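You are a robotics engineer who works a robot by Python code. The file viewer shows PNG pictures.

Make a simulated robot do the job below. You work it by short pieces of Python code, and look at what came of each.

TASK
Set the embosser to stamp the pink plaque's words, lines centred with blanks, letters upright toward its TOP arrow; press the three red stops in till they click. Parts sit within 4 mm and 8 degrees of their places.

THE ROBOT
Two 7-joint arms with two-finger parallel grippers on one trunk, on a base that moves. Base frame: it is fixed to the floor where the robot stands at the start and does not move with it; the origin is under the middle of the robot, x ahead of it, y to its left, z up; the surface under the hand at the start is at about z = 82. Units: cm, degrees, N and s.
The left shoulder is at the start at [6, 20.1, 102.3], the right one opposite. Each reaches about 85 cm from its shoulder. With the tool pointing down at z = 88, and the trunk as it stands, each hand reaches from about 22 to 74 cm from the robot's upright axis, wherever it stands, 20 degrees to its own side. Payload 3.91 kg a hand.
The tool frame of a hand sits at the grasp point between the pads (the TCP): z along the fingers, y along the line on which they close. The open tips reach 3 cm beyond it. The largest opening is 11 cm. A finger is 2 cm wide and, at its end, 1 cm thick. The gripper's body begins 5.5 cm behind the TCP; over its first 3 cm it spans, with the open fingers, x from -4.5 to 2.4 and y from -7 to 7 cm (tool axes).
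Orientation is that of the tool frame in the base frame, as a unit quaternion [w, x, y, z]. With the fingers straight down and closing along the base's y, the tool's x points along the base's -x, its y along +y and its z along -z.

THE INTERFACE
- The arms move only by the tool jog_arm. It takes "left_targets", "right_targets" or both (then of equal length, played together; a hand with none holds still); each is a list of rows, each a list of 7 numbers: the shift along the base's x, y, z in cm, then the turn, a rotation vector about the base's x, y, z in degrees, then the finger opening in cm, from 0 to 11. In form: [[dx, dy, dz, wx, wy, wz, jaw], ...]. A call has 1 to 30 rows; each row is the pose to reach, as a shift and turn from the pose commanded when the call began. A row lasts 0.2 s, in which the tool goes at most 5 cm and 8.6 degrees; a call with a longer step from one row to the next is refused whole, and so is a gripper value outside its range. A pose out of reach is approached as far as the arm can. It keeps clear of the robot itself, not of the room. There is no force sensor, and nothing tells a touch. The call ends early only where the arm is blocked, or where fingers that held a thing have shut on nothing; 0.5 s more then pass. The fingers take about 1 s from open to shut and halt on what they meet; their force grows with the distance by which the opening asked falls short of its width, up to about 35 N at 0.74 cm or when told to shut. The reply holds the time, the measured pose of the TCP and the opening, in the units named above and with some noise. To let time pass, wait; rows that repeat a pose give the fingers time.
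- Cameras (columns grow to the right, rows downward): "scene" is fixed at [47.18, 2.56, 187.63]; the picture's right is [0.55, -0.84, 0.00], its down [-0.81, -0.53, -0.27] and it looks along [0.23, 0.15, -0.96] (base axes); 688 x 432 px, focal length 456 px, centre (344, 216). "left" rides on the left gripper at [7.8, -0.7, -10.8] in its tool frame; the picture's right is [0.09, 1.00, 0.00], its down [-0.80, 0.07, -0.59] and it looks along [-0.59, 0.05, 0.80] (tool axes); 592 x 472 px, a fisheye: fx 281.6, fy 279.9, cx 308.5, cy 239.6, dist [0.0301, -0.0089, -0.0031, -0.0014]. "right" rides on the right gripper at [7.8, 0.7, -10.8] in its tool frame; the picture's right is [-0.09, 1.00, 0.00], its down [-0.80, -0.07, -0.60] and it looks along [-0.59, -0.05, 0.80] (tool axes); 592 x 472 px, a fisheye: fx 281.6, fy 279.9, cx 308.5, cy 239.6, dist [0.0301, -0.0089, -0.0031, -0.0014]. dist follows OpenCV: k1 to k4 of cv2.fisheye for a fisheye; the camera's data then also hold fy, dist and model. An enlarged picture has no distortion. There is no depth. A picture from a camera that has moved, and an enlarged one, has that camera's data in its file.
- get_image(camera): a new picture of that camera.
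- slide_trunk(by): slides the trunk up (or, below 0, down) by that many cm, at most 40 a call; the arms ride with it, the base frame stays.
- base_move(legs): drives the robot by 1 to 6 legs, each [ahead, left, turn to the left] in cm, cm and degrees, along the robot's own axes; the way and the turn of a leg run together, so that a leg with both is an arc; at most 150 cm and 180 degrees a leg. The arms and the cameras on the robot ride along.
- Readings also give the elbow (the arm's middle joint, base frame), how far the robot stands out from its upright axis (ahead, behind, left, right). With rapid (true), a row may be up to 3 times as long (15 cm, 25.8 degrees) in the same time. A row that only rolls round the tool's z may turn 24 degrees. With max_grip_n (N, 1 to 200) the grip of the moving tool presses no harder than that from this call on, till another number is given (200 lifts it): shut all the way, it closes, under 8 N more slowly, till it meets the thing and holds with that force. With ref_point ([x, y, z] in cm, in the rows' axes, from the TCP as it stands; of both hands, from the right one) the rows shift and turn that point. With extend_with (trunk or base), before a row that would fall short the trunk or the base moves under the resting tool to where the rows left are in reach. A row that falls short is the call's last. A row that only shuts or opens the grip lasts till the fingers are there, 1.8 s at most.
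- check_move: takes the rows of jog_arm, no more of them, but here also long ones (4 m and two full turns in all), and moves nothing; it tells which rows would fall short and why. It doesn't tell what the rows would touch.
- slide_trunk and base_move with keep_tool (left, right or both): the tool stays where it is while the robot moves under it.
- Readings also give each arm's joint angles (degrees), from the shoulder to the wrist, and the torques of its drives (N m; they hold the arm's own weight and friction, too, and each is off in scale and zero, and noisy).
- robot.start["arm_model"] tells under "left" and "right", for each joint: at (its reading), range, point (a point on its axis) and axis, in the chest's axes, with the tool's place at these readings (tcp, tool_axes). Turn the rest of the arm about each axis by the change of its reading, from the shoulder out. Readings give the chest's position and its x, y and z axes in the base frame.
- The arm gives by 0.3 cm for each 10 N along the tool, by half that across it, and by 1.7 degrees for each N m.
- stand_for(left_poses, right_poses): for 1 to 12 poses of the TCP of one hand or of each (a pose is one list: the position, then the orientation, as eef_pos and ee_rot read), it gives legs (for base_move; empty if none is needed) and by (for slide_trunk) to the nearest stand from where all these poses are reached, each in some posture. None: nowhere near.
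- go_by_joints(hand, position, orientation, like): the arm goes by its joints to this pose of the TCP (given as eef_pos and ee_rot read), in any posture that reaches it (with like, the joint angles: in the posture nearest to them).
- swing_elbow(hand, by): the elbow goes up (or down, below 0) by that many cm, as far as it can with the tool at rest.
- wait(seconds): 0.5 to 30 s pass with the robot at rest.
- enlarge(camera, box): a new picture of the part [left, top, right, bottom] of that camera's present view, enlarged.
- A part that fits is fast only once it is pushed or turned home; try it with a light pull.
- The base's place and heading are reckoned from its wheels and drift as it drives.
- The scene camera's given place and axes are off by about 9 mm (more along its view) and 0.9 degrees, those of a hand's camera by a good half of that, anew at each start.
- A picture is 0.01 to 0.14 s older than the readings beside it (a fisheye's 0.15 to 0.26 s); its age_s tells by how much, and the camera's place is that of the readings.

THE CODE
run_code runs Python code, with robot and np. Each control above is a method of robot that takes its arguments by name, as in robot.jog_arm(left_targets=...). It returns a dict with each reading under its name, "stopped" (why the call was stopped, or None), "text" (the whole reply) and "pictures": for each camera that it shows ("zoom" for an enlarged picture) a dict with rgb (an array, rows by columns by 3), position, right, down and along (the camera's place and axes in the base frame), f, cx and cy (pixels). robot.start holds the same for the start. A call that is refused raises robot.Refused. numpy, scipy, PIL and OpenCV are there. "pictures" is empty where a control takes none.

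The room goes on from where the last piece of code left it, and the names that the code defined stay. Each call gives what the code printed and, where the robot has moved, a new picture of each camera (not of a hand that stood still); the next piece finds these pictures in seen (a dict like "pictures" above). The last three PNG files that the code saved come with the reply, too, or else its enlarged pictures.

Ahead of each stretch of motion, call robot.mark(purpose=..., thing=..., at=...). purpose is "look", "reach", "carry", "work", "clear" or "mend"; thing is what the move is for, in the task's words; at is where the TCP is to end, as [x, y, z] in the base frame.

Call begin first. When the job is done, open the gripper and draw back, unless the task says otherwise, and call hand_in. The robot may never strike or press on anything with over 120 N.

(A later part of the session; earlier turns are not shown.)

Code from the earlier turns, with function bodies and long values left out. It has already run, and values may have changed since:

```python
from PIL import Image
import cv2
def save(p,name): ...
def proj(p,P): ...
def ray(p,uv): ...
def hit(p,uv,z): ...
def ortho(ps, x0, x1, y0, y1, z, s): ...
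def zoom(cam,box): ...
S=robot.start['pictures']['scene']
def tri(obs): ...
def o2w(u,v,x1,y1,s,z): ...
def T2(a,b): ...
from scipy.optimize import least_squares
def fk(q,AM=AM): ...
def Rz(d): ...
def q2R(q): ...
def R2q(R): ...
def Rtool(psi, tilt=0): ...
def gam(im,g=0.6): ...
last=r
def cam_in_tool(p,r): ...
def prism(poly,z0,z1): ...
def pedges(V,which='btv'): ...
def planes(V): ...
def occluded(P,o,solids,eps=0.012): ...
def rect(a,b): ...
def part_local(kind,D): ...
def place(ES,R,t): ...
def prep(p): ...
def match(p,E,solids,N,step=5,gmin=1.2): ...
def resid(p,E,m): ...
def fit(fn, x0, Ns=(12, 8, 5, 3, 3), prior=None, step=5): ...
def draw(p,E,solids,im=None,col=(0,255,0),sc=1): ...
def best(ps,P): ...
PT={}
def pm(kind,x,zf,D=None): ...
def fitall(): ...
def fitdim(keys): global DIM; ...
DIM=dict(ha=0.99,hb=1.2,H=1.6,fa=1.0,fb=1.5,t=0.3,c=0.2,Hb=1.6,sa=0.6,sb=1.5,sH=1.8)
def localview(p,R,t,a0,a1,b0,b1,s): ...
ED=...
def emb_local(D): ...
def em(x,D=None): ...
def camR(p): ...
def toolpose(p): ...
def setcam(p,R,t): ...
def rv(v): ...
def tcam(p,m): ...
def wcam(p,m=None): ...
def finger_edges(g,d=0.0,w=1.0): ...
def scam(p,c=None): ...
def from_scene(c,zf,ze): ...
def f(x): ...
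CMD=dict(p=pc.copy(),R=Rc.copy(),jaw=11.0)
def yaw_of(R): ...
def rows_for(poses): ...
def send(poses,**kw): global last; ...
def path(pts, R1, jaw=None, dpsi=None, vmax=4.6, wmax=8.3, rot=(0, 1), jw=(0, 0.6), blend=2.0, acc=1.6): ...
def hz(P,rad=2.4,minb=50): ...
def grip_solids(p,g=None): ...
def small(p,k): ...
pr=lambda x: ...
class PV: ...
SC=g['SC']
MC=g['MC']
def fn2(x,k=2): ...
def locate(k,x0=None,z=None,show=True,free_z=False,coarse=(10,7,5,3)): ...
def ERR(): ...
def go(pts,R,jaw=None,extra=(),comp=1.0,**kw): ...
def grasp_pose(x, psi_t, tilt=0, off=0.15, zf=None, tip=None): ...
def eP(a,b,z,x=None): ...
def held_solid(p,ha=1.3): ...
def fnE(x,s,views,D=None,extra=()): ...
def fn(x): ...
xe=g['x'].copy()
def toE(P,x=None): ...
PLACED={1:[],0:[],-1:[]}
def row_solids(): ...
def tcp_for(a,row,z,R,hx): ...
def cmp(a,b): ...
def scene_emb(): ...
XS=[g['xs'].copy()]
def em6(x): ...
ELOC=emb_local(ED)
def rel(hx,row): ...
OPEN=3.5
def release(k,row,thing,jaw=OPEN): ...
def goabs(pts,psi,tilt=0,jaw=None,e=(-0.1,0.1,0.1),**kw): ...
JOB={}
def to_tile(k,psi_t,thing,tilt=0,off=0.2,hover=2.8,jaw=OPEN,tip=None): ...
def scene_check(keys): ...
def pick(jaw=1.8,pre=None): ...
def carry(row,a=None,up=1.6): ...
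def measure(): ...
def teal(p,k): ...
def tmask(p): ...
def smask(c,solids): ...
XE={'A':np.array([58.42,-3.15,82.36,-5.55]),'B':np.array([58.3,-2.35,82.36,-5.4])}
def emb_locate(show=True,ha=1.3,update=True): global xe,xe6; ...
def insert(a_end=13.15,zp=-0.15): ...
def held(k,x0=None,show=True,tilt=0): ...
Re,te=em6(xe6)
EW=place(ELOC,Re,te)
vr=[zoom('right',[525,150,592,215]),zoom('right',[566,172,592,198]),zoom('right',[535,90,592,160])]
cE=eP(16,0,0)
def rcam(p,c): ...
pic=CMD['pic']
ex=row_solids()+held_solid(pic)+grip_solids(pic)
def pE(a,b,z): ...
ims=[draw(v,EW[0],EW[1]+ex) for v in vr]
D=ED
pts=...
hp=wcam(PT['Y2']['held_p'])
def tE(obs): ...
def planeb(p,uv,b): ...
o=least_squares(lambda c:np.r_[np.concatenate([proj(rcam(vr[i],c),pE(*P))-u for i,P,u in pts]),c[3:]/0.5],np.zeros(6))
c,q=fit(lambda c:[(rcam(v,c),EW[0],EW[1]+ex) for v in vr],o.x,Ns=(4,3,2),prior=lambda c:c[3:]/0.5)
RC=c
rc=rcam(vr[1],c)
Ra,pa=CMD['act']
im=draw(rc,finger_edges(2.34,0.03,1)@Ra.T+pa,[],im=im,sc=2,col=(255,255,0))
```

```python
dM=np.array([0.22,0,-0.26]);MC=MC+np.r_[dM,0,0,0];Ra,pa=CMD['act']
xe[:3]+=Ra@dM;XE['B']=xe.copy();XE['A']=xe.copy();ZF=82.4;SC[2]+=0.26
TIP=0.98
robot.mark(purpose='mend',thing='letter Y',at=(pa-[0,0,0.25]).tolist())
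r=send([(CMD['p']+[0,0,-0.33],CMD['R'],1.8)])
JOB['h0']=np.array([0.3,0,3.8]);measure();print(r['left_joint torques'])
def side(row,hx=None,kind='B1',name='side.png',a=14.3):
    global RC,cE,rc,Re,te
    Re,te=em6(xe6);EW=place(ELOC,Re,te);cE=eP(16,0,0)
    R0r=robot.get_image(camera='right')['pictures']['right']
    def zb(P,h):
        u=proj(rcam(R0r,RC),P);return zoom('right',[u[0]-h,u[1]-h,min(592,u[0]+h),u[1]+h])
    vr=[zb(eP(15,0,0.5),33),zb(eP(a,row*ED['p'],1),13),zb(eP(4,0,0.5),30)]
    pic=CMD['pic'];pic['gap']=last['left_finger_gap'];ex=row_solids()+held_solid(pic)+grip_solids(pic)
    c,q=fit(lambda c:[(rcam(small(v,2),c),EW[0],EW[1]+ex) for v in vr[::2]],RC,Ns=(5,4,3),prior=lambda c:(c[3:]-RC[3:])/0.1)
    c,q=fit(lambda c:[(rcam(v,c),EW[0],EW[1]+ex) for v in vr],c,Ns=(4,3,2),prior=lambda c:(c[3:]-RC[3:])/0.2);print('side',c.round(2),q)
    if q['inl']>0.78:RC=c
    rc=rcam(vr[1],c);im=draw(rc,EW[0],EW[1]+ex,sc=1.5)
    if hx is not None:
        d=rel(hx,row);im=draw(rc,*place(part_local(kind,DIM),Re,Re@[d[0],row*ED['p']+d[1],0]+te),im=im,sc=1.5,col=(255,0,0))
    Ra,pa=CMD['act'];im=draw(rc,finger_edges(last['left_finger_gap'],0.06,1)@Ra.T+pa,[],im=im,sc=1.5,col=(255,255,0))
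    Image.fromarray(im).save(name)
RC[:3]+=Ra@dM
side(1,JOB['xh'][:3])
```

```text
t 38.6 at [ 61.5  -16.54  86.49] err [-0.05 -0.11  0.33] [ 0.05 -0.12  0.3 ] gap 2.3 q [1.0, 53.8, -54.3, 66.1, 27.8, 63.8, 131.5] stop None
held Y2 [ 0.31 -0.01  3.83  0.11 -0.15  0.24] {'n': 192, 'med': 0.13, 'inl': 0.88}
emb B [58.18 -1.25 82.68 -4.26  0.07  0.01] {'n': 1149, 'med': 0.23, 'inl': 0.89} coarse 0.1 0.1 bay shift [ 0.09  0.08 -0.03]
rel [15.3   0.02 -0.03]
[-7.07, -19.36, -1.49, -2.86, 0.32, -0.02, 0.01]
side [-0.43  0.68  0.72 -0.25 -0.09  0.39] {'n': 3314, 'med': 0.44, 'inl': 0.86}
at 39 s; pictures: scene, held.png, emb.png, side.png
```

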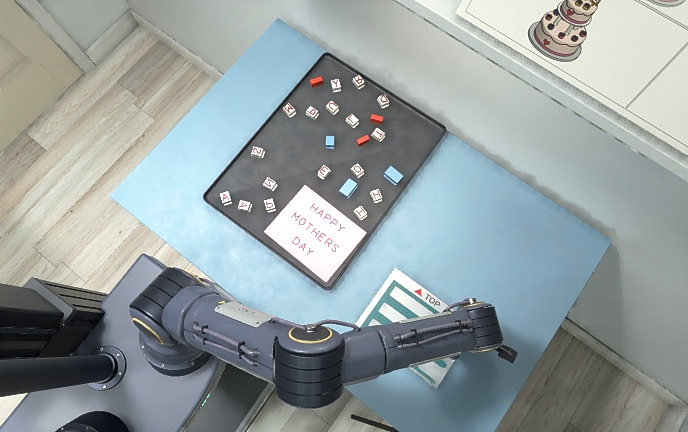

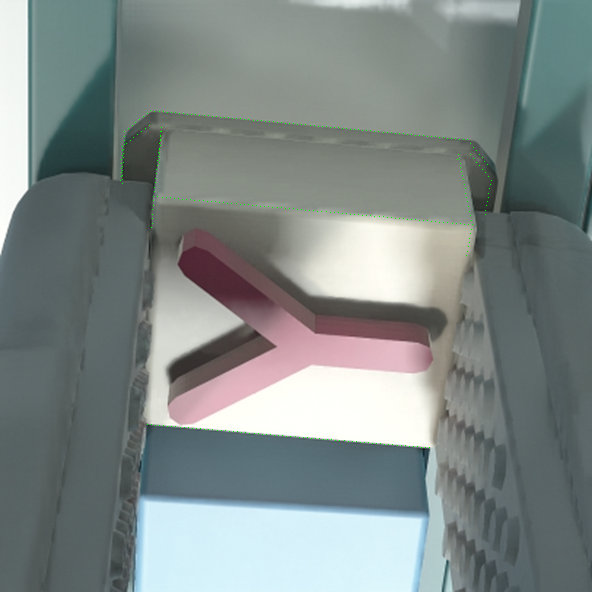

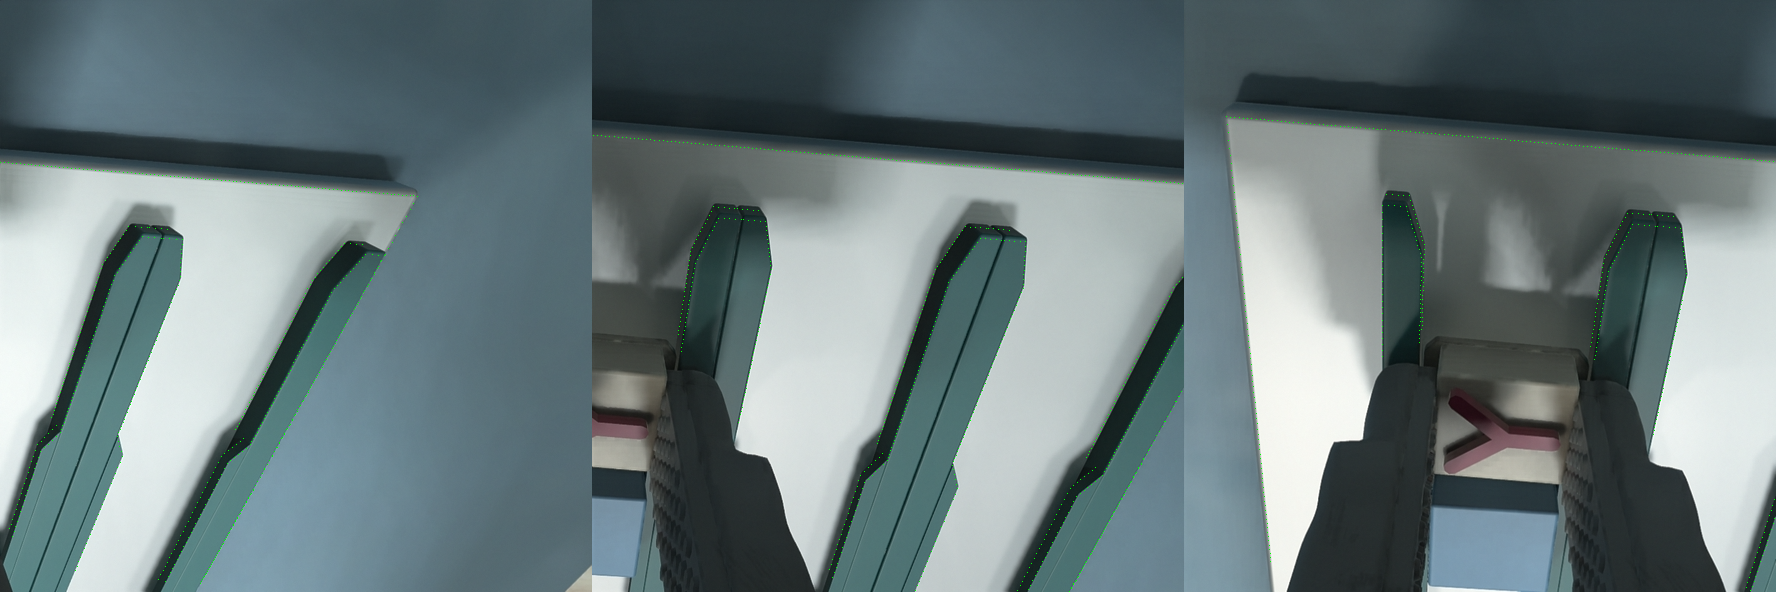

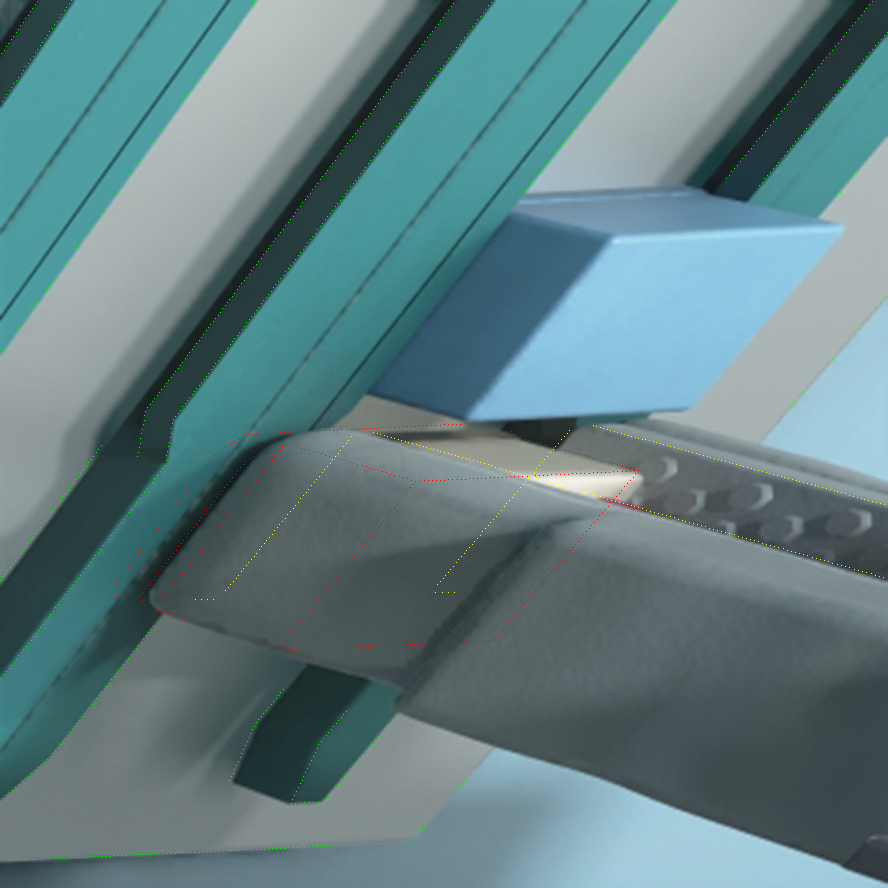

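```python
Re0=Rz(xe[3]-90)
robot.mark(purpose='work',thing='letter Y',at=(CMD['act'][1]+Re0@[-2.15,0,0]).tolist())
r=send(path([CMD['p']+Re0@[-2.15,0,-0.03]],CMD['R'],vmax=0.6,acc=0.5))
measure();print(r['left_joint torques']);side(1,JOB['xh'][:3],a=13)
```

```text
t 40.0 at [ 61.56 -14.25  86.51] err [-0.16  0.03  0.38] [-0.05 -0.14  0.17] gap 2.3 q [-0.2, 51.1, -54.8, 71.9, 27.3, 60.8, 129.1] stop None
held Y2 [ 0.3   0.04  3.84 -0.56 -0.15 -0.07] {'n': 179, 'med': 0.11, 'inl': 0.88}
emb B [58.08 -1.07 82.76 -4.3  -0.02  0.11] {'n': 1269, 'med': 0.23, 'inl': 0.93} coarse -0.2 -0.15 bay shift [-0.18 -0.12  0.08]
rel [13.19 -0.04 -0.08]
[-6.05, -19.36, -2.2, -2.0, -0.24, 0.21, -0.07]
side [-0.5   0.88  0.79 -0.26 -0.09  0.28] {'n': 3249, 'med': 0.34, 'inl': 0.89}
at 40 s; pictures: scene, left, held.png, emb.png, side.png
```

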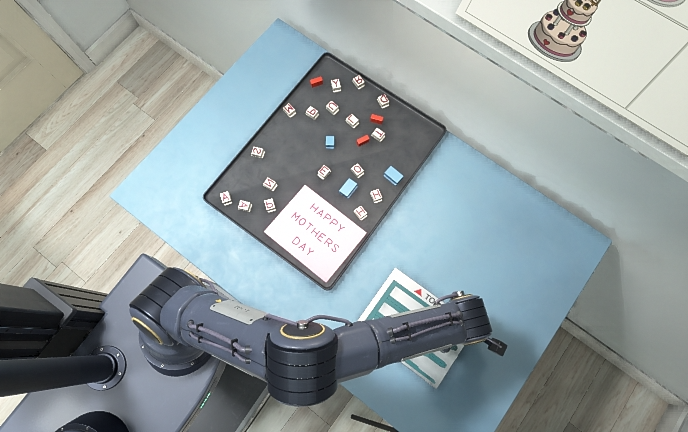

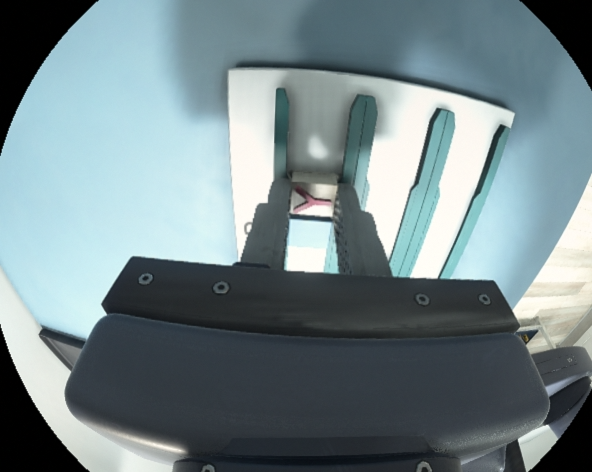

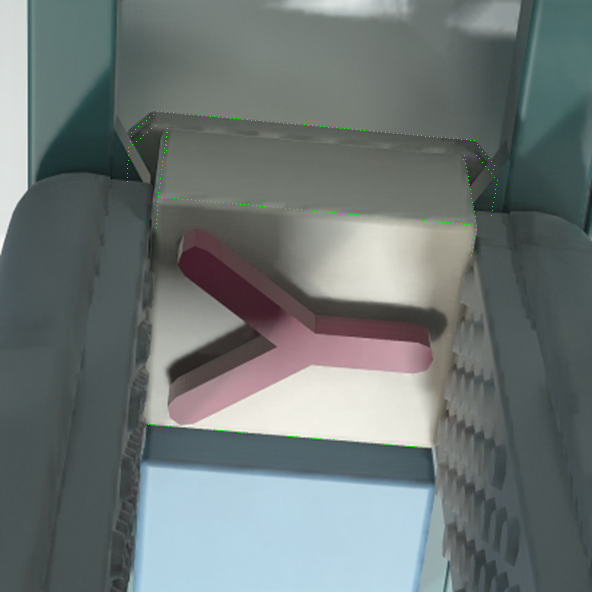

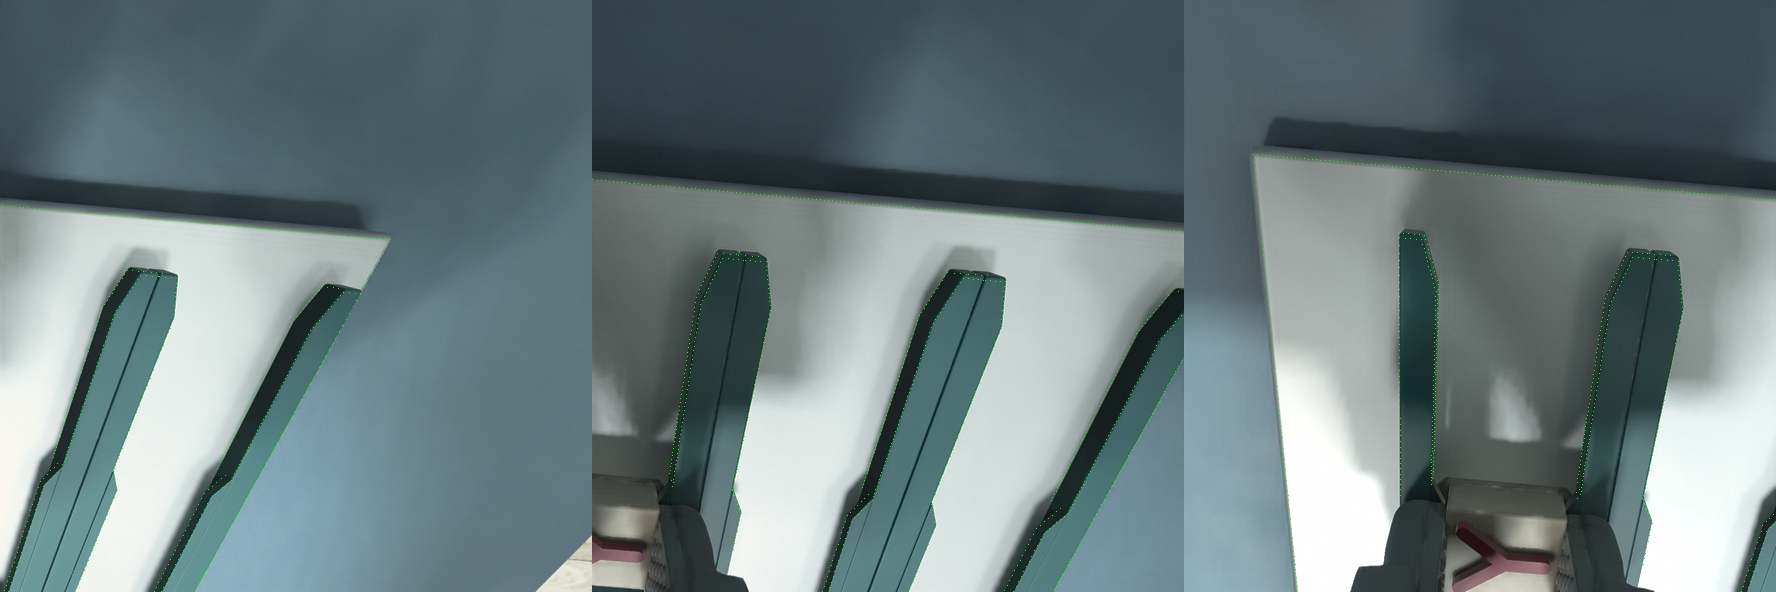

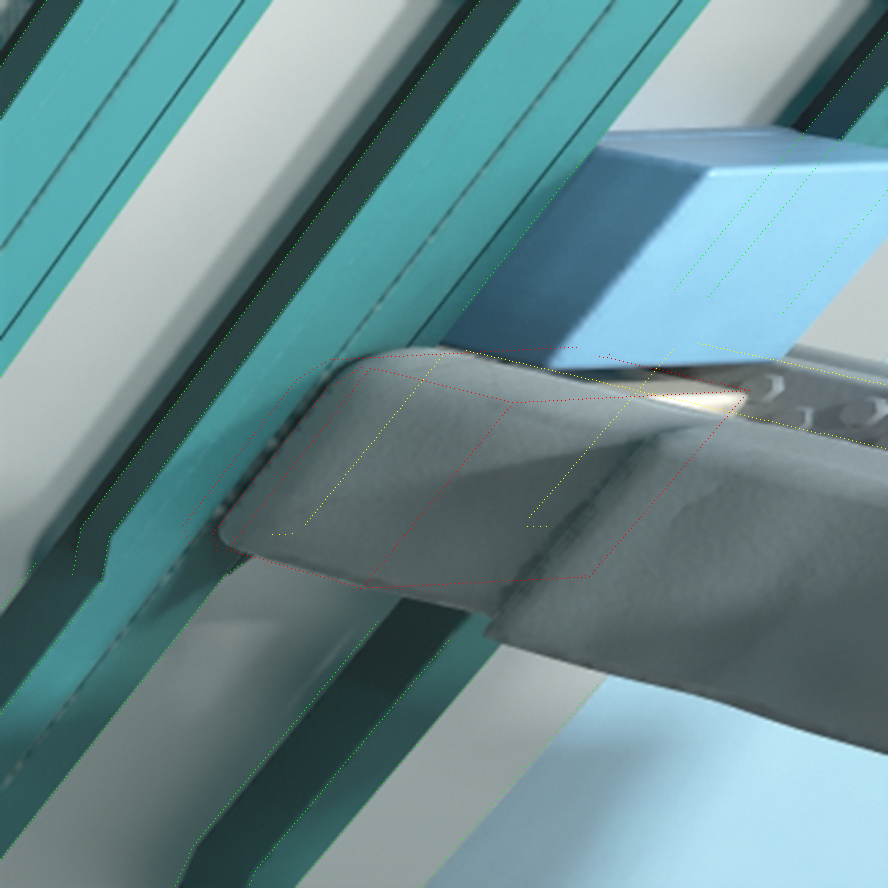

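```python
TIP=0.95;SC[:2]+=[-0.18,-0.13];ED['p']=float(ED['p'])
X,_=from_scene(SC,ZF,82.65)
for k in PT:
    if k not in('b2','Y2'):PT[k]['x']=X[k]
XS0=XS[0]+[-0.18,-0.13,0]
def scene_emb(show=False):
    c0=proj(scam(S),eP(8.6,1,0));V=[zoom('scene',[c0[0]+du-57,c0[1]+dv-36,c0[0]+du+57,c0[1]+dv+36]) for dv in (-30,30) for du in (-18,18)]
    best_=None;ex=row_solids()
    def fn(x,s=1):
        E,So=place(ELOC,Rz(x[2]-90),np.r_[x[:2],82.646]);return [(scam(small(p,s) if s>1 else p),E,So+ex) for p in V]
    for da in (-0.4,0,0.4):
        x,q=fit(lambda x:fn(x,2),np.r_[eP(da,0,0)[:2],xe[3]],Ns=(4,3,2),step=5)
        if best_ is None or q['n']*q['inl']>best_[1]:best_=(x,q['n']*q['inl'])
    x,q=fit(fn,best_[0],Ns=(3,2),step=8)
    print('scene emb',x.round(2),q,'moved since start',(x-XS0).round(2));XS.append(x)
    if show:
        Re=Rz(x[2]-90);uv=proj(scam(S),eP(8,0,1.6));z=zoom('scene',[uv[0]-64,uv[1]-50,uv[0]+64,uv[1]+50])
        im=localview(scam(z),Re,np.r_[x[:2],82.646+1.6],-3,21,-8,10,45).copy()
        for a in range(0,17,2):cv2.line(im,(int((a+3)*45),775),(int((a+3)*45),795),(0,0,0))
        Image.fromarray(im).save('state.png')
    return x
def clearance(k,psi_t,off=0.2,jaw=OPEN):
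    P,R=grasp_pose(PT[k]['x'],psi_t,0,off);done=sum(PLACED.values(),[]);out=[]
    pts=np.array([(P+R@[a,s*b,3])[:2] for s in(-1,1) for a in np.linspace(-1,1,9) for b in (jaw/2,jaw/2+.5,jaw/2+1.05)])
    for n,o in PT.items():
        if n==k or n in done:continue
        l=abs((pts-o['x'][:2])@Rz(o['x'][2]-90)[:2,:2])-{'L':(1,1.2),'B1':(1,1.2),'B2':(2,1.2),'stop':(.6,1.5)}[o['kind']]
        out.append((round(float(np.linalg.norm(np.maximum(l,0),axis=1).min()),2),n))
    return min(out)
for k in PT:
    if k not in('b2','Y2','U','L','N'):print(k,PT[k]['x'].round(1),clearance(k,PT[k]['x'][2]))
import inspect
def emb_locate(show=True,ha=1.3,update=True):
    global xe,xe6
    Ra,pa=CMD['act'];B=Ra[1,0]<0
    V=[hz(eP(16.8 if B else 15.5,b,0.3),4.6) for b in ((-4.5,0,5) if B else (-3.3,3.3))]+([] if B else [hz(eP(11,0,0.3),7.5)])
    ex=row_solids()+held_solid(V[0],ha)+grip_solids(V[0])
    cs=[wcam(small(v,2)) for v in V];tm=[tmask(c) for c in cs];ok=[~smask(c,ex) for c in cs]
    def cost(da,db):
        So=place(ELOC,Rz(xe[3]-90),eP(da,db,0))[1][1:]
        return sum(((smask(c,So)^t)&o).sum() for c,t,o in zip(cs,tm,ok))
    da=db=0
    for it in range(2):
        db=min(np.arange(-.8,.81,.05),key=lambda b:cost(da,b));da=min(np.arange(-2.4,1.21,.05),key=lambda a:cost(a,db))
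    def fn(x,s):
        E,So=place(ELOC,*em6(x));return [(wcam(small(v,s) if s>1 else v),E,So+ex) for v in V]
    x0=np.r_[eP(da,db,0),xe[3],0,0]
    pr=lambda x:np.r_[x[4:]/0.1,(x[2]-82.65)/0.1,(x[3]-x0[3])/0.5]
    x,q=fit(lambda x:fn(x,2),x0,Ns=(4,3,3),step=3,prior=pr)
    x,q=fit(lambda x:fn(x,1),x,Ns=(4,3,2),step=6,prior=lambda x:x[4:]/0.3)
    print('emb',x.round(2),q,'coarse',round(da,2),round(db,2),'bay shift',(toE(eP(16,0,0,x))-[16,0,0]).round(2))
    if show:Image.fromarray(cv2.resize(np.hstack([draw(*a) for a in fn(x,1)]),None,fx=0.7,fy=0.7,interpolation=cv2.INTER_AREA)).save('emb.png')
    if update:xe=x[:4].copy();xe6=x
    return x,q
scene_check(['P2'])
release('Y2',1,'letter Y')
to_tile('P2',49,'letter P',off=0.25)
scene_emb(True)
```

```text
R [ 103.8   32.4 -114.3] (2.87, 'Y1')
D [102.5  24.3  57.9] (2.25, 's2')
Y1 [99.9 36.9 44.9] (2.16, 'U')
T [ 93.8  20.5 -95.8] (0.93, 's3')
P1 [ 90.1  37.8 -93.6] (1.27, 'M')
M [  87.6   43.1 -106. ] (1.89, 'P1')
O [82.9 20.  71. ] (1.61, 'B2')
H1 [79.8 12.7 53.3] (2.85, 'B2')
H2 [74.1 13.7 69.6] (2.18, 'B2')
E [ 78.2  26.6 173. ] (3.84, 'b1')
S [ 73.9  43.3 108.2] (5.38, 'N')
P2 [  64.3   33.1 -131.4] (0.95, 'N')
A1 [60.2 43.  51.7] (1.16, 'A2')
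A2 [ 60.9  38.1 -71.9] (0.62, 'A1')
b1 [85.7 29.7 30.3] (3.65, 'E')
B1 [86.4 11.8 -9.8] (2.51, 'H1')
B2 [77.8 19.5 84.8] (2.45, 'H1')
s1 [ 98.   41.6 -37.3] (0.75, 'Y1')
s2 [ 97.2  23.  105.3] (1.79, 'L')
s3 [ 90.3  22.9 -29.7] (0.04, 'T')
scene P2 [-0.    0.01  0.09] {'n': 90, 'med': 0.23, 'inl': 0.97}
t 40.7 at [ 61.59 -14.14  86.39] err [-0.13  0.14  0.26] [ 0.05 -0.09  0.15] gap 3.51 q [-0.2, 51.1, -54.8, 71.9, 27.2, 60.9, 129.1] stop None
t 45.0 at [64.03 33.24 89.17] err [-0.19  0.13  0.12] [ 0.07  0.34 -0.12] gap 3.51 q [2.3, -32.3, -72.8, 127.1, -46.9, 51.3, 0.2] stop None
P2 was [  64.3    33.05 -131.4 ] is [  64.27   33.35 -131.41] {'n': 261, 'med': 0.32, 'inl': 0.74} free z [  64.39   33.24 -131.3    82.01] {'n': 294, 'med': 0.33, 'inl': 0.84}
scene emb [57.87 -1.62 -4.33] {'n': 2186, 'med': 0.17, 'inl': 0.97} moved since start [-0.3   1.86  1.02]
at 45 s; pictures: scene, left, loc.png, state.png
```

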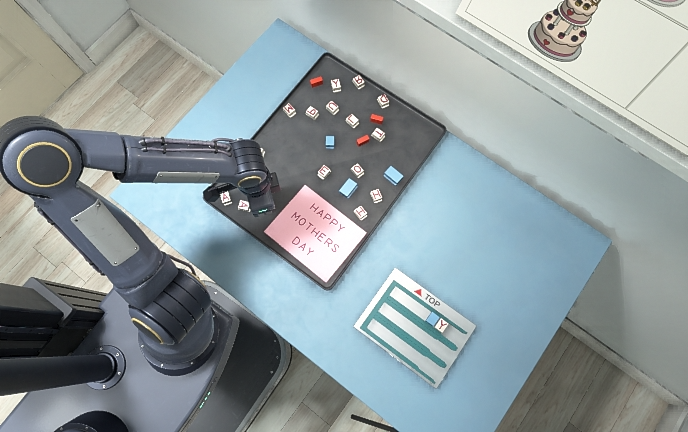

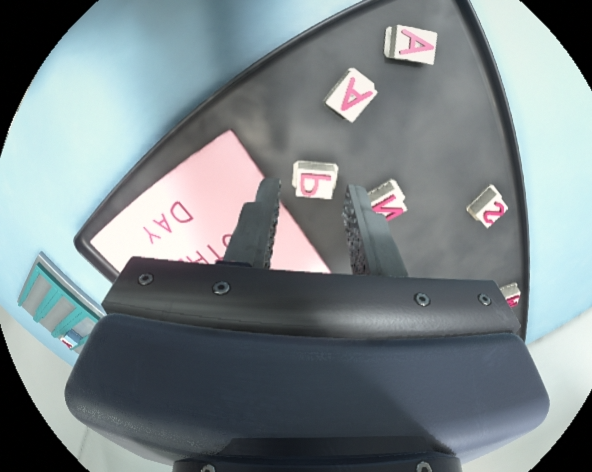

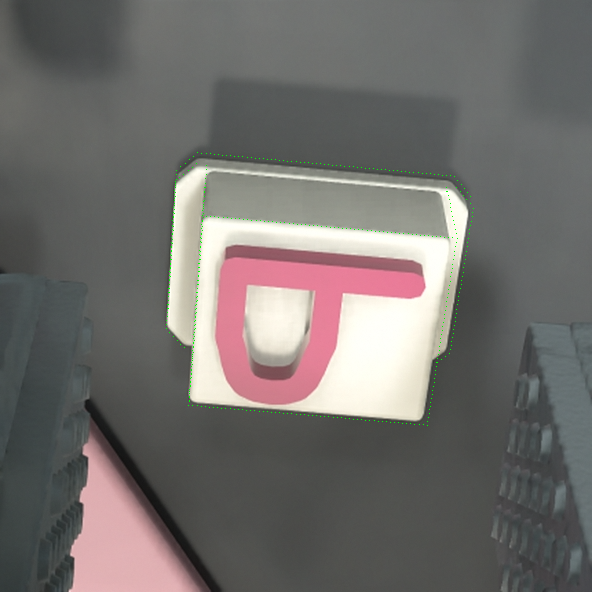

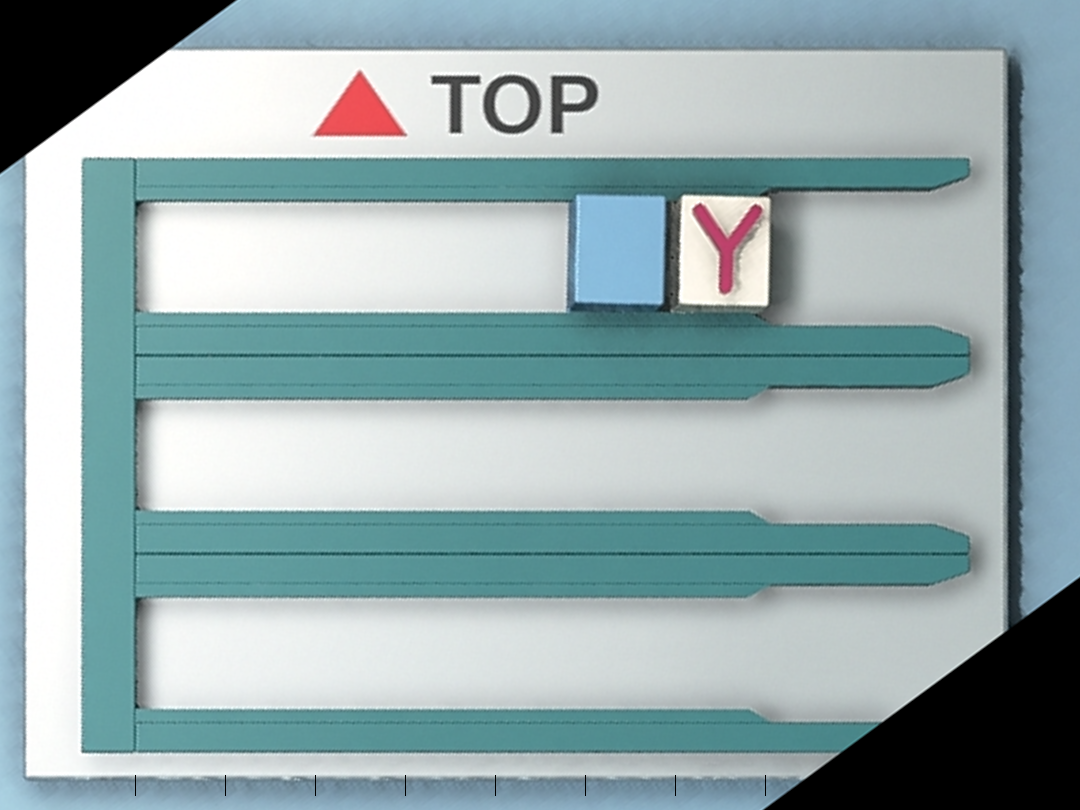

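```python
def constellation(d0=(0,0,0),maxd=15,show=False):
    done=sum(PLACED.values(),[]);c=wcam(CMD['pic']);CMD['pic']['gap']=last['left_finger_gap'];G=grip_solids(CMD['pic']);ob=[]
    for n,o in PT.items():
        P=np.r_[o['x'][:2],ZF+0.8]
        if n in done or np.linalg.norm((P-c['position'])[:2])>maxd:continue
        u=proj(c,P)
        if not(30<u[0]<560 and 25<u[1]<260) or occluded(P[None],c['position'],G)[0]:continue
        ob.append((n,hz(P,3.6 if o['kind']=='B2' else 3.0,40)))
    def fn(x,s,D=None):
        out=[]
        for n,p in ob:
            E,So=pm(PT[n]['kind'],PT[n]['x'],ZF,D);Q=Rz(x[3]);t=x[:3]+c['position']-Q@c['position'];E,So=place((E,So),Q,t)
            out.append((wcam(small(p,s) if s>1 else p),E,So+G))
        return out
    x,q=fit(lambda x:fn(x,4),np.r_[d0,0],Ns=(7,5,3),step=3,prior=lambda x:x[3:]/0.3)
    x,q=fit(lambda x:fn(x,2),x,Ns=(4,3,2),step=4,prior=lambda x:x[3:]/0.3)
    print('constellation',[n for n,p in ob],x.round(2),'floor',round(ZF+x[2],2),q)
    return x,q,fn,ob
x,q,fnc,ob=constellation((0.1,0.15,-0.3))
dk=['ha','hb','H','fa','fb','t','c'];x0=np.r_[x,[DIM[k] for k in dk]]
x,q=fit(lambda x:fnc(x[:4],1,dict(DIM,**dict(zip(dk,x[4:])))),x0,Ns=(6,4,3),step=5,prior=lambda x:(x-x0)/0.1);print(x,q)
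Image.fromarray(np.hstack([draw(*a)[100:500,100:500] for a in fnc(x[:4],1,dict(DIM,**dict(zip(dk,x[4:]))))])).save('a.png')
```

```text
constellation ['P2', 'A1', 'A2'] [ 0.11  0.19 -0.4  -0.12] floor 82.0 {'n': 492, 'med': 0.43, 'inl': 0.91}
[ 0.11   0.188 -0.349 -0.089  0.998  1.197  1.516  1.001  1.509  0.311  0.201] {'n': 853, 'med': 0.34, 'inl': 0.86}
at 45 s; pictures: a.png
```

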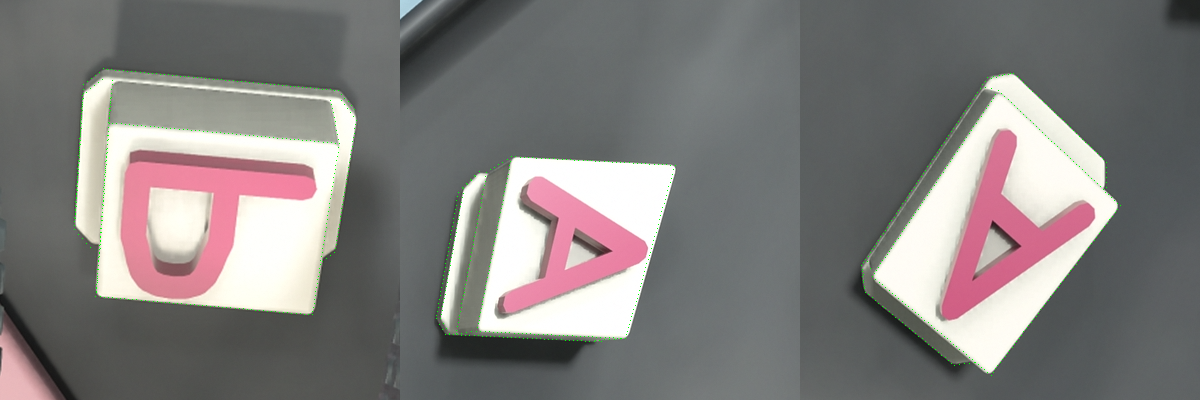

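```python
def pick(jaw=1.8):
    k=JOB['k'];x4=JOB['x4'];assert abs(x4[3]-ZF)<0.6,'poor fit'
    P,R=grasp_pose(x4,x4[2]+JOB['dpsi'],JOB['tilt'],JOB['off'],zf=x4[3],tip=JOB['tip'])
    robot.mark(purpose='reach',thing=JOB['thing'],at=P.tolist())
    r=send(go([P+[0,0,1.6],P],R,extra=(jaw,),blend=0.6,acc=0.8))
    Ra,pa=CMD['act'];JOB['h0']=Ra.T@(np.r_[x4[:2],x4[3]]-pa);print('expected in hand',JOB['h0'].round(2))
    assert abs(r['left_finger_gap']-(2.9 if PT[k]['kind']=='stop' else 2.3))<0.25,'bad grip'
    xh,q=held(k,np.r_[JOB['h0']*[1,0,1],0,0,0],tilt=JOB['tilt'])
    if q['inl']>0.8:JOB['h0']=xh[:3]
pick();carry(1)
```

```text
t 47.8 at [64.21 33.32 85.85] err [-0.18  0.05  0.01] [-0.07 -0.04 -0.23] gap 2.29 q [-5.5, -30.5, -84.3, 128.6, -50.9, 43.6, 2.5] stop None
expected in hand [-0.17  0.04  3.84]
held P2 [-0.48  0.02  3.76  0.07 -1.36 -0.  ] {'n': 145, 'med': 0.05, 'inl': 1.0}
t 52.2 at [ 60.93 -21.06  88.21] err [-0.2   0.21  0.19] [ 0.04 -0.29  0.21] gap 2.29 q [3.9, 58.3, -53.2, 51.5, 27.6, 72.2, 138.5] stop None
held P2 [-0.53  0.03  3.87 -0.09  0.22 -0.03] {'n': 143, 'med': 0.07, 'inl': 0.99}
emb [58.1  -1.03 82.67 -4.49  0.13  0.07] {'n': 617, 'med': 0.23, 'inl': 0.88} coarse 0.05 0.0 bay shift [-0.04 -0.04 -0.08]
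rel [19.21 -0.08  1.66]
at 52 s; pictures: scene, left, held.png, emb.png
```

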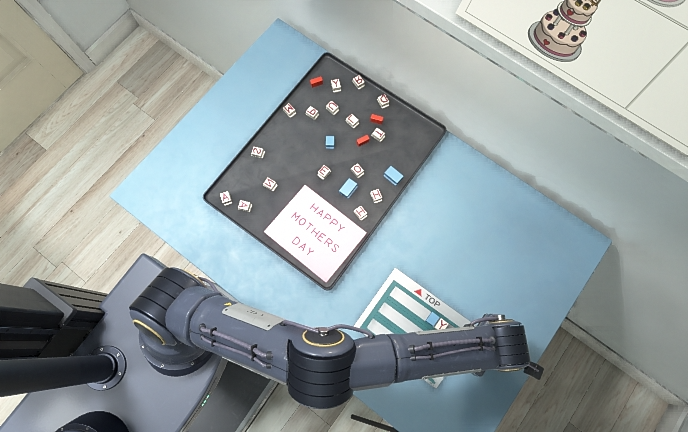

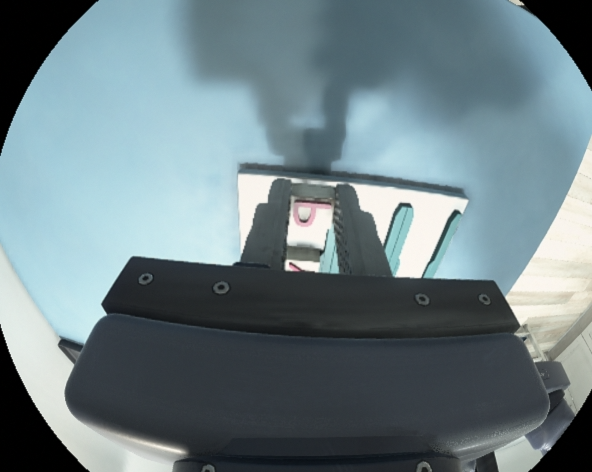

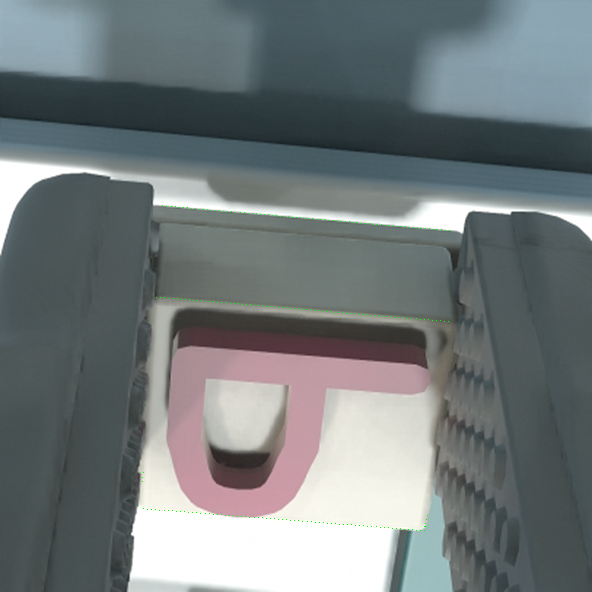

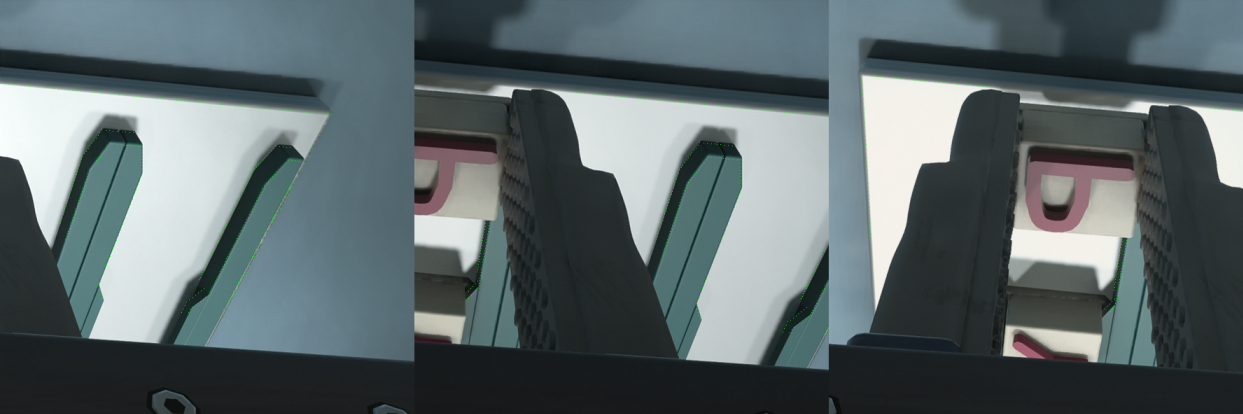

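```python
def stereo(show=True):
    global RC,cE
    k=JOB['k'];row=JOB['row'];o=PT[k];xh=JOB['xh']
    Re,te=em6(xe6);EW=place(ELOC,Re,te);cE=eP(16,0,0);Ra,pa=CMD['act']
    R0r=robot.get_image(camera='right')['pictures']['right']
    def zb(P,h):
        u=proj(rcam(R0r,RC),P);return zoom('right',[u[0]-h,u[1]-h,min(592,u[0]+h),u[1]+h])
    vr=[zb(eP(15,0,0.5),33),zb(pa+Ra@xh[:3]+[0,0,0.7],14),zb(eP(4,0,0.5),30)]
    pic=CMD['pic'];pic['gap']=last['left_finger_gap'];ex=row_solids()+held_solid(pic,2.3 if o['kind']=='B2' else 1.5)+grip_solids(pic)
    res=[]
    for dy in (-0.35,0,0.35):
        c,q=fit(lambda c:[(rcam(small(v,2),c),EW[0],EW[1]+ex) for v in vr[::2]],RC+[0,dy,0,0,0,0],Ns=(5,4,3,2),prior=lambda c:(c[3:]-RC[3:])/0.1);res.append((q['n']*q['inl'],c))
    c=max(res,key=lambda t:t[0])[1]
    c,qs=fit(lambda c:[(rcam(v,c),EW[0],EW[1]+ex) for v in vr],c,Ns=(4,3,2),prior=lambda c:(c[3:]-RC[3:])/0.2)
    if qs['inl']>0.78:RC=c
    w=1.5 if o['kind']=='stop' else 1.2
    G=[prism([(-1.06,s*(w-.06)),(1.06,s*(w-.06)),(1.06,s*(w+1.0)),(-1.06,s*(w+1.0))],-6,3.03)@Ra.T+pa for s in(-1,1)]+EW[1][1:]
    R0=Rtool(90,JOB['tilt']).T;Lc=part_local(o['kind'],DIM)
    def fn(x,s):
        E,So=place(Lc,Ra@rv(x[3:])@R0,pa+Ra@x[:3]);f=(lambda p:small(p,s)) if s>1 else (lambda p:p)
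        return [(wcam(f(o['held_p'])),E,So+G),(rcam(f(vr[1]),c),E,So+G+row_solids())]
    x,q=fit(lambda x:fn(x,4),xh,Ns=(4,3),step=2,prior=lambda x:(x-xh)/[.5,.1,.3,1,2,1])
    x,q=fit(lambda x:fn(x,2),x,Ns=(3,2,2),step=2,prior=lambda x:(x-xh)/[.5,.1,.3,1,4,1])
    print('stereo',x.round(2),q,'side cam',qs,'rel',rel(x[:3],row).round(2))
    if show:Image.fromarray(np.hstack([draw(*a) for a in fn(x,1)])).save('held.png')
    return x,q
xs,q=stereo()
```

```text
stereo [-0.48  0.17  3.82  0.33  2.65  0.14] {'n': 362, 'med': 0.36, 'inl': 0.79} side cam {'n': 3137, 'med': 0.39, 'inl': 0.82} rel [19.26 -0.21  1.71]
at 52 s; pictures: held.png
```

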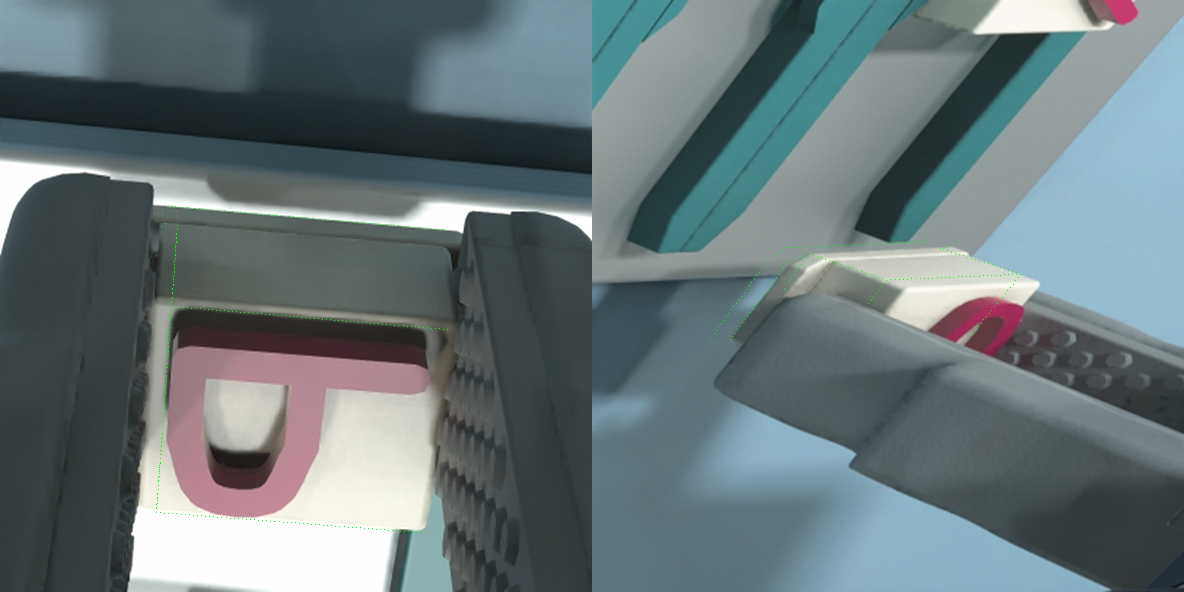

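```python
def stereo(show=True):
    global RC,cE
    k=JOB['k'];row=JOB['row'];o=PT[k];xh=JOB['xh']
    Re,te=em6(xe6);EW=place(ELOC,Re,te);cE=eP(16,0,0);Ra,pa=CMD['act']
    R0r=robot.get_image(camera='right')['pictures']['right']
    def zb(P,h):
        u=proj(rcam(R0r,RC),P);return zoom('right',[u[0]-h,u[1]-h,min(592,u[0]+h),u[1]+h])
    vr=[zb(eP(15,0,0.5),33),zb(pa+Ra@xh[:3]+[0,0,0.7],14),zb(eP(4,0,0.5),30)]
    pic=CMD['pic'];pic['gap']=last['left_finger_gap'];ex=row_solids()+held_solid(pic,2.3 if o['kind']=='B2' else 1.5)+grip_solids(pic)
    res=[]
    for dy in (-0.35,0,0.35):
        c,q=fit(lambda c:[(rcam(small(v,2),c),EW[0],EW[1]+ex) for v in vr[::2]],RC+[0,dy,0,0,0,0],Ns=(5,4,3,2),prior=lambda c:(c[3:]-RC[3:])/0.1);res.append((q['n']*q['inl'],c))
    c=max(res,key=lambda t:t[0])[1]
    c,qs=fit(lambda c:[(rcam(v,c),EW[0],EW[1]+ex) for v in vr],c,Ns=(4,3,2),prior=lambda c:(c[3:]-RC[3:])/0.2)
    if qs['inl']>0.78:RC=c
    w=1.5 if o['kind']=='stop' else 1.2
    G=[prism([(-1.06,s*(w-.06)),(1.06,s*(w-.06)),(1.06,s*(w+1.0)),(-1.06,s*(w+1.0))],-6,3.03)@Ra.T+pa for s in(-1,1)]+EW[1][1:]
    R0=Rtool(90,JOB['tilt']).T;Lc=part_local(o['kind'],DIM)
    def fn(x,s):
        E,So=place(Lc,Ra@rv([0,x[2],0])@R0,pa+Ra@[x[0],0.01,x[1]]);f=(lambda p:small(p,s)) if s>1 else (lambda p:p)
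        return [(wcam(f(o['held_p'])),E,So+G),(rcam(f(vr[1]),c),E,So+G+row_solids())]
    res=[]
    for dz in (-0.3,-0.2,-0.1,0,0.1,0.2):
        xs=np.array([xh[0]-0.53*dz,xh[2]+dz,0])
        x,q=fit(lambda x:fn(x,2),xs,Ns=(4,3,2),step=2,prior=lambda x:(x-xs)/[.5,.3,2]);res.append((q['n']*q['inl'],x,q))
    _,x,q=max(res,key=lambda t:t[0]);h=np.array([x[0],0.01,x[1],0,x[2],0])
    print('stereo',x.round(2),q,'side cam',qs,'rel',rel(h[:3],row).round(2))
    if show:Image.fromarray(np.hstack([draw(*a) for a in fn(x,1)])).save('held.png')
    return h,q
xs,q=stereo()
```

```text
stereo [-0.52  3.86  0.21] {'n': 311, 'med': 0.13, 'inl': 0.84} side cam {'n': 3094, 'med': 0.39, 'inl': 0.82} rel [19.22 -0.05  1.67]
at 52 s; pictures: held.png
```

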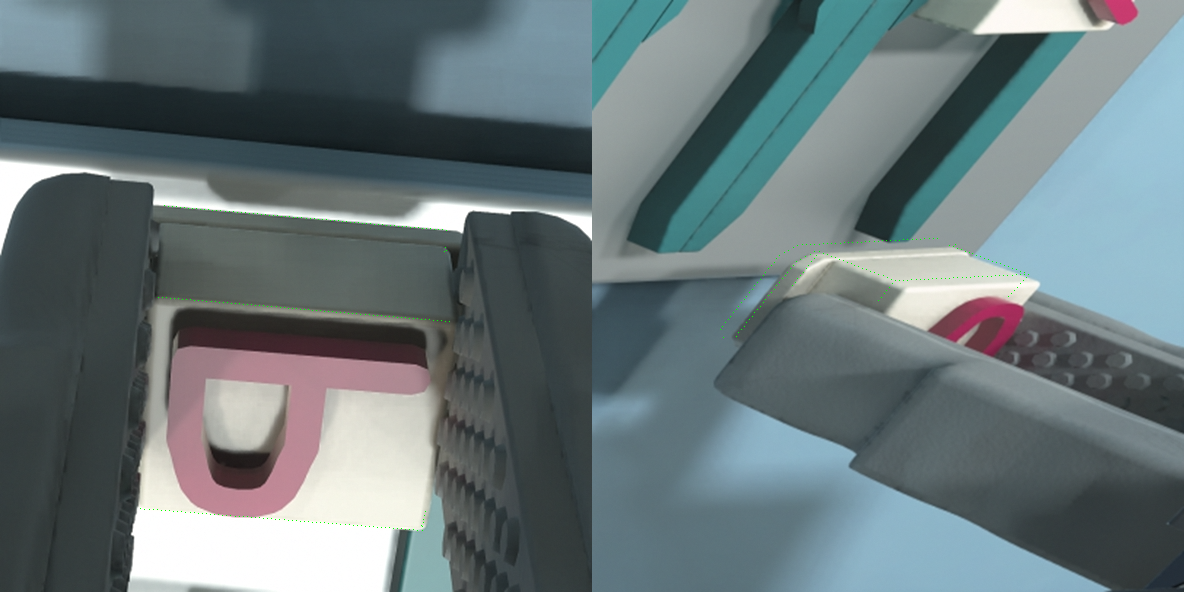

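```python
side(1,None,a=17)
emb_locate();print(rel(JOB['xh'][:3],1))
Re,te=em6(xe6);EW=place(ELOC,Re,te)
v=zoom('right',[525,150,592,215]);Image.fromarray(draw(rcam(v,RC),*EW,sc=2)).save('a.png')
```

```text
side [-0.54  0.91  0.74 -0.17 -0.09  0.23] {'n': 3306, 'med': 0.44, 'inl': 0.82}
emb [58.1  -1.03 82.67 -4.48  0.1   0.02] {'n': 617, 'med': 0.24, 'inl': 0.89} coarse 0.05 0.0 bay shift [ 0.  0. -0.]
[19.216 -0.08   1.664]
at 52 s; pictures: side.png, emb.png, a.png
```

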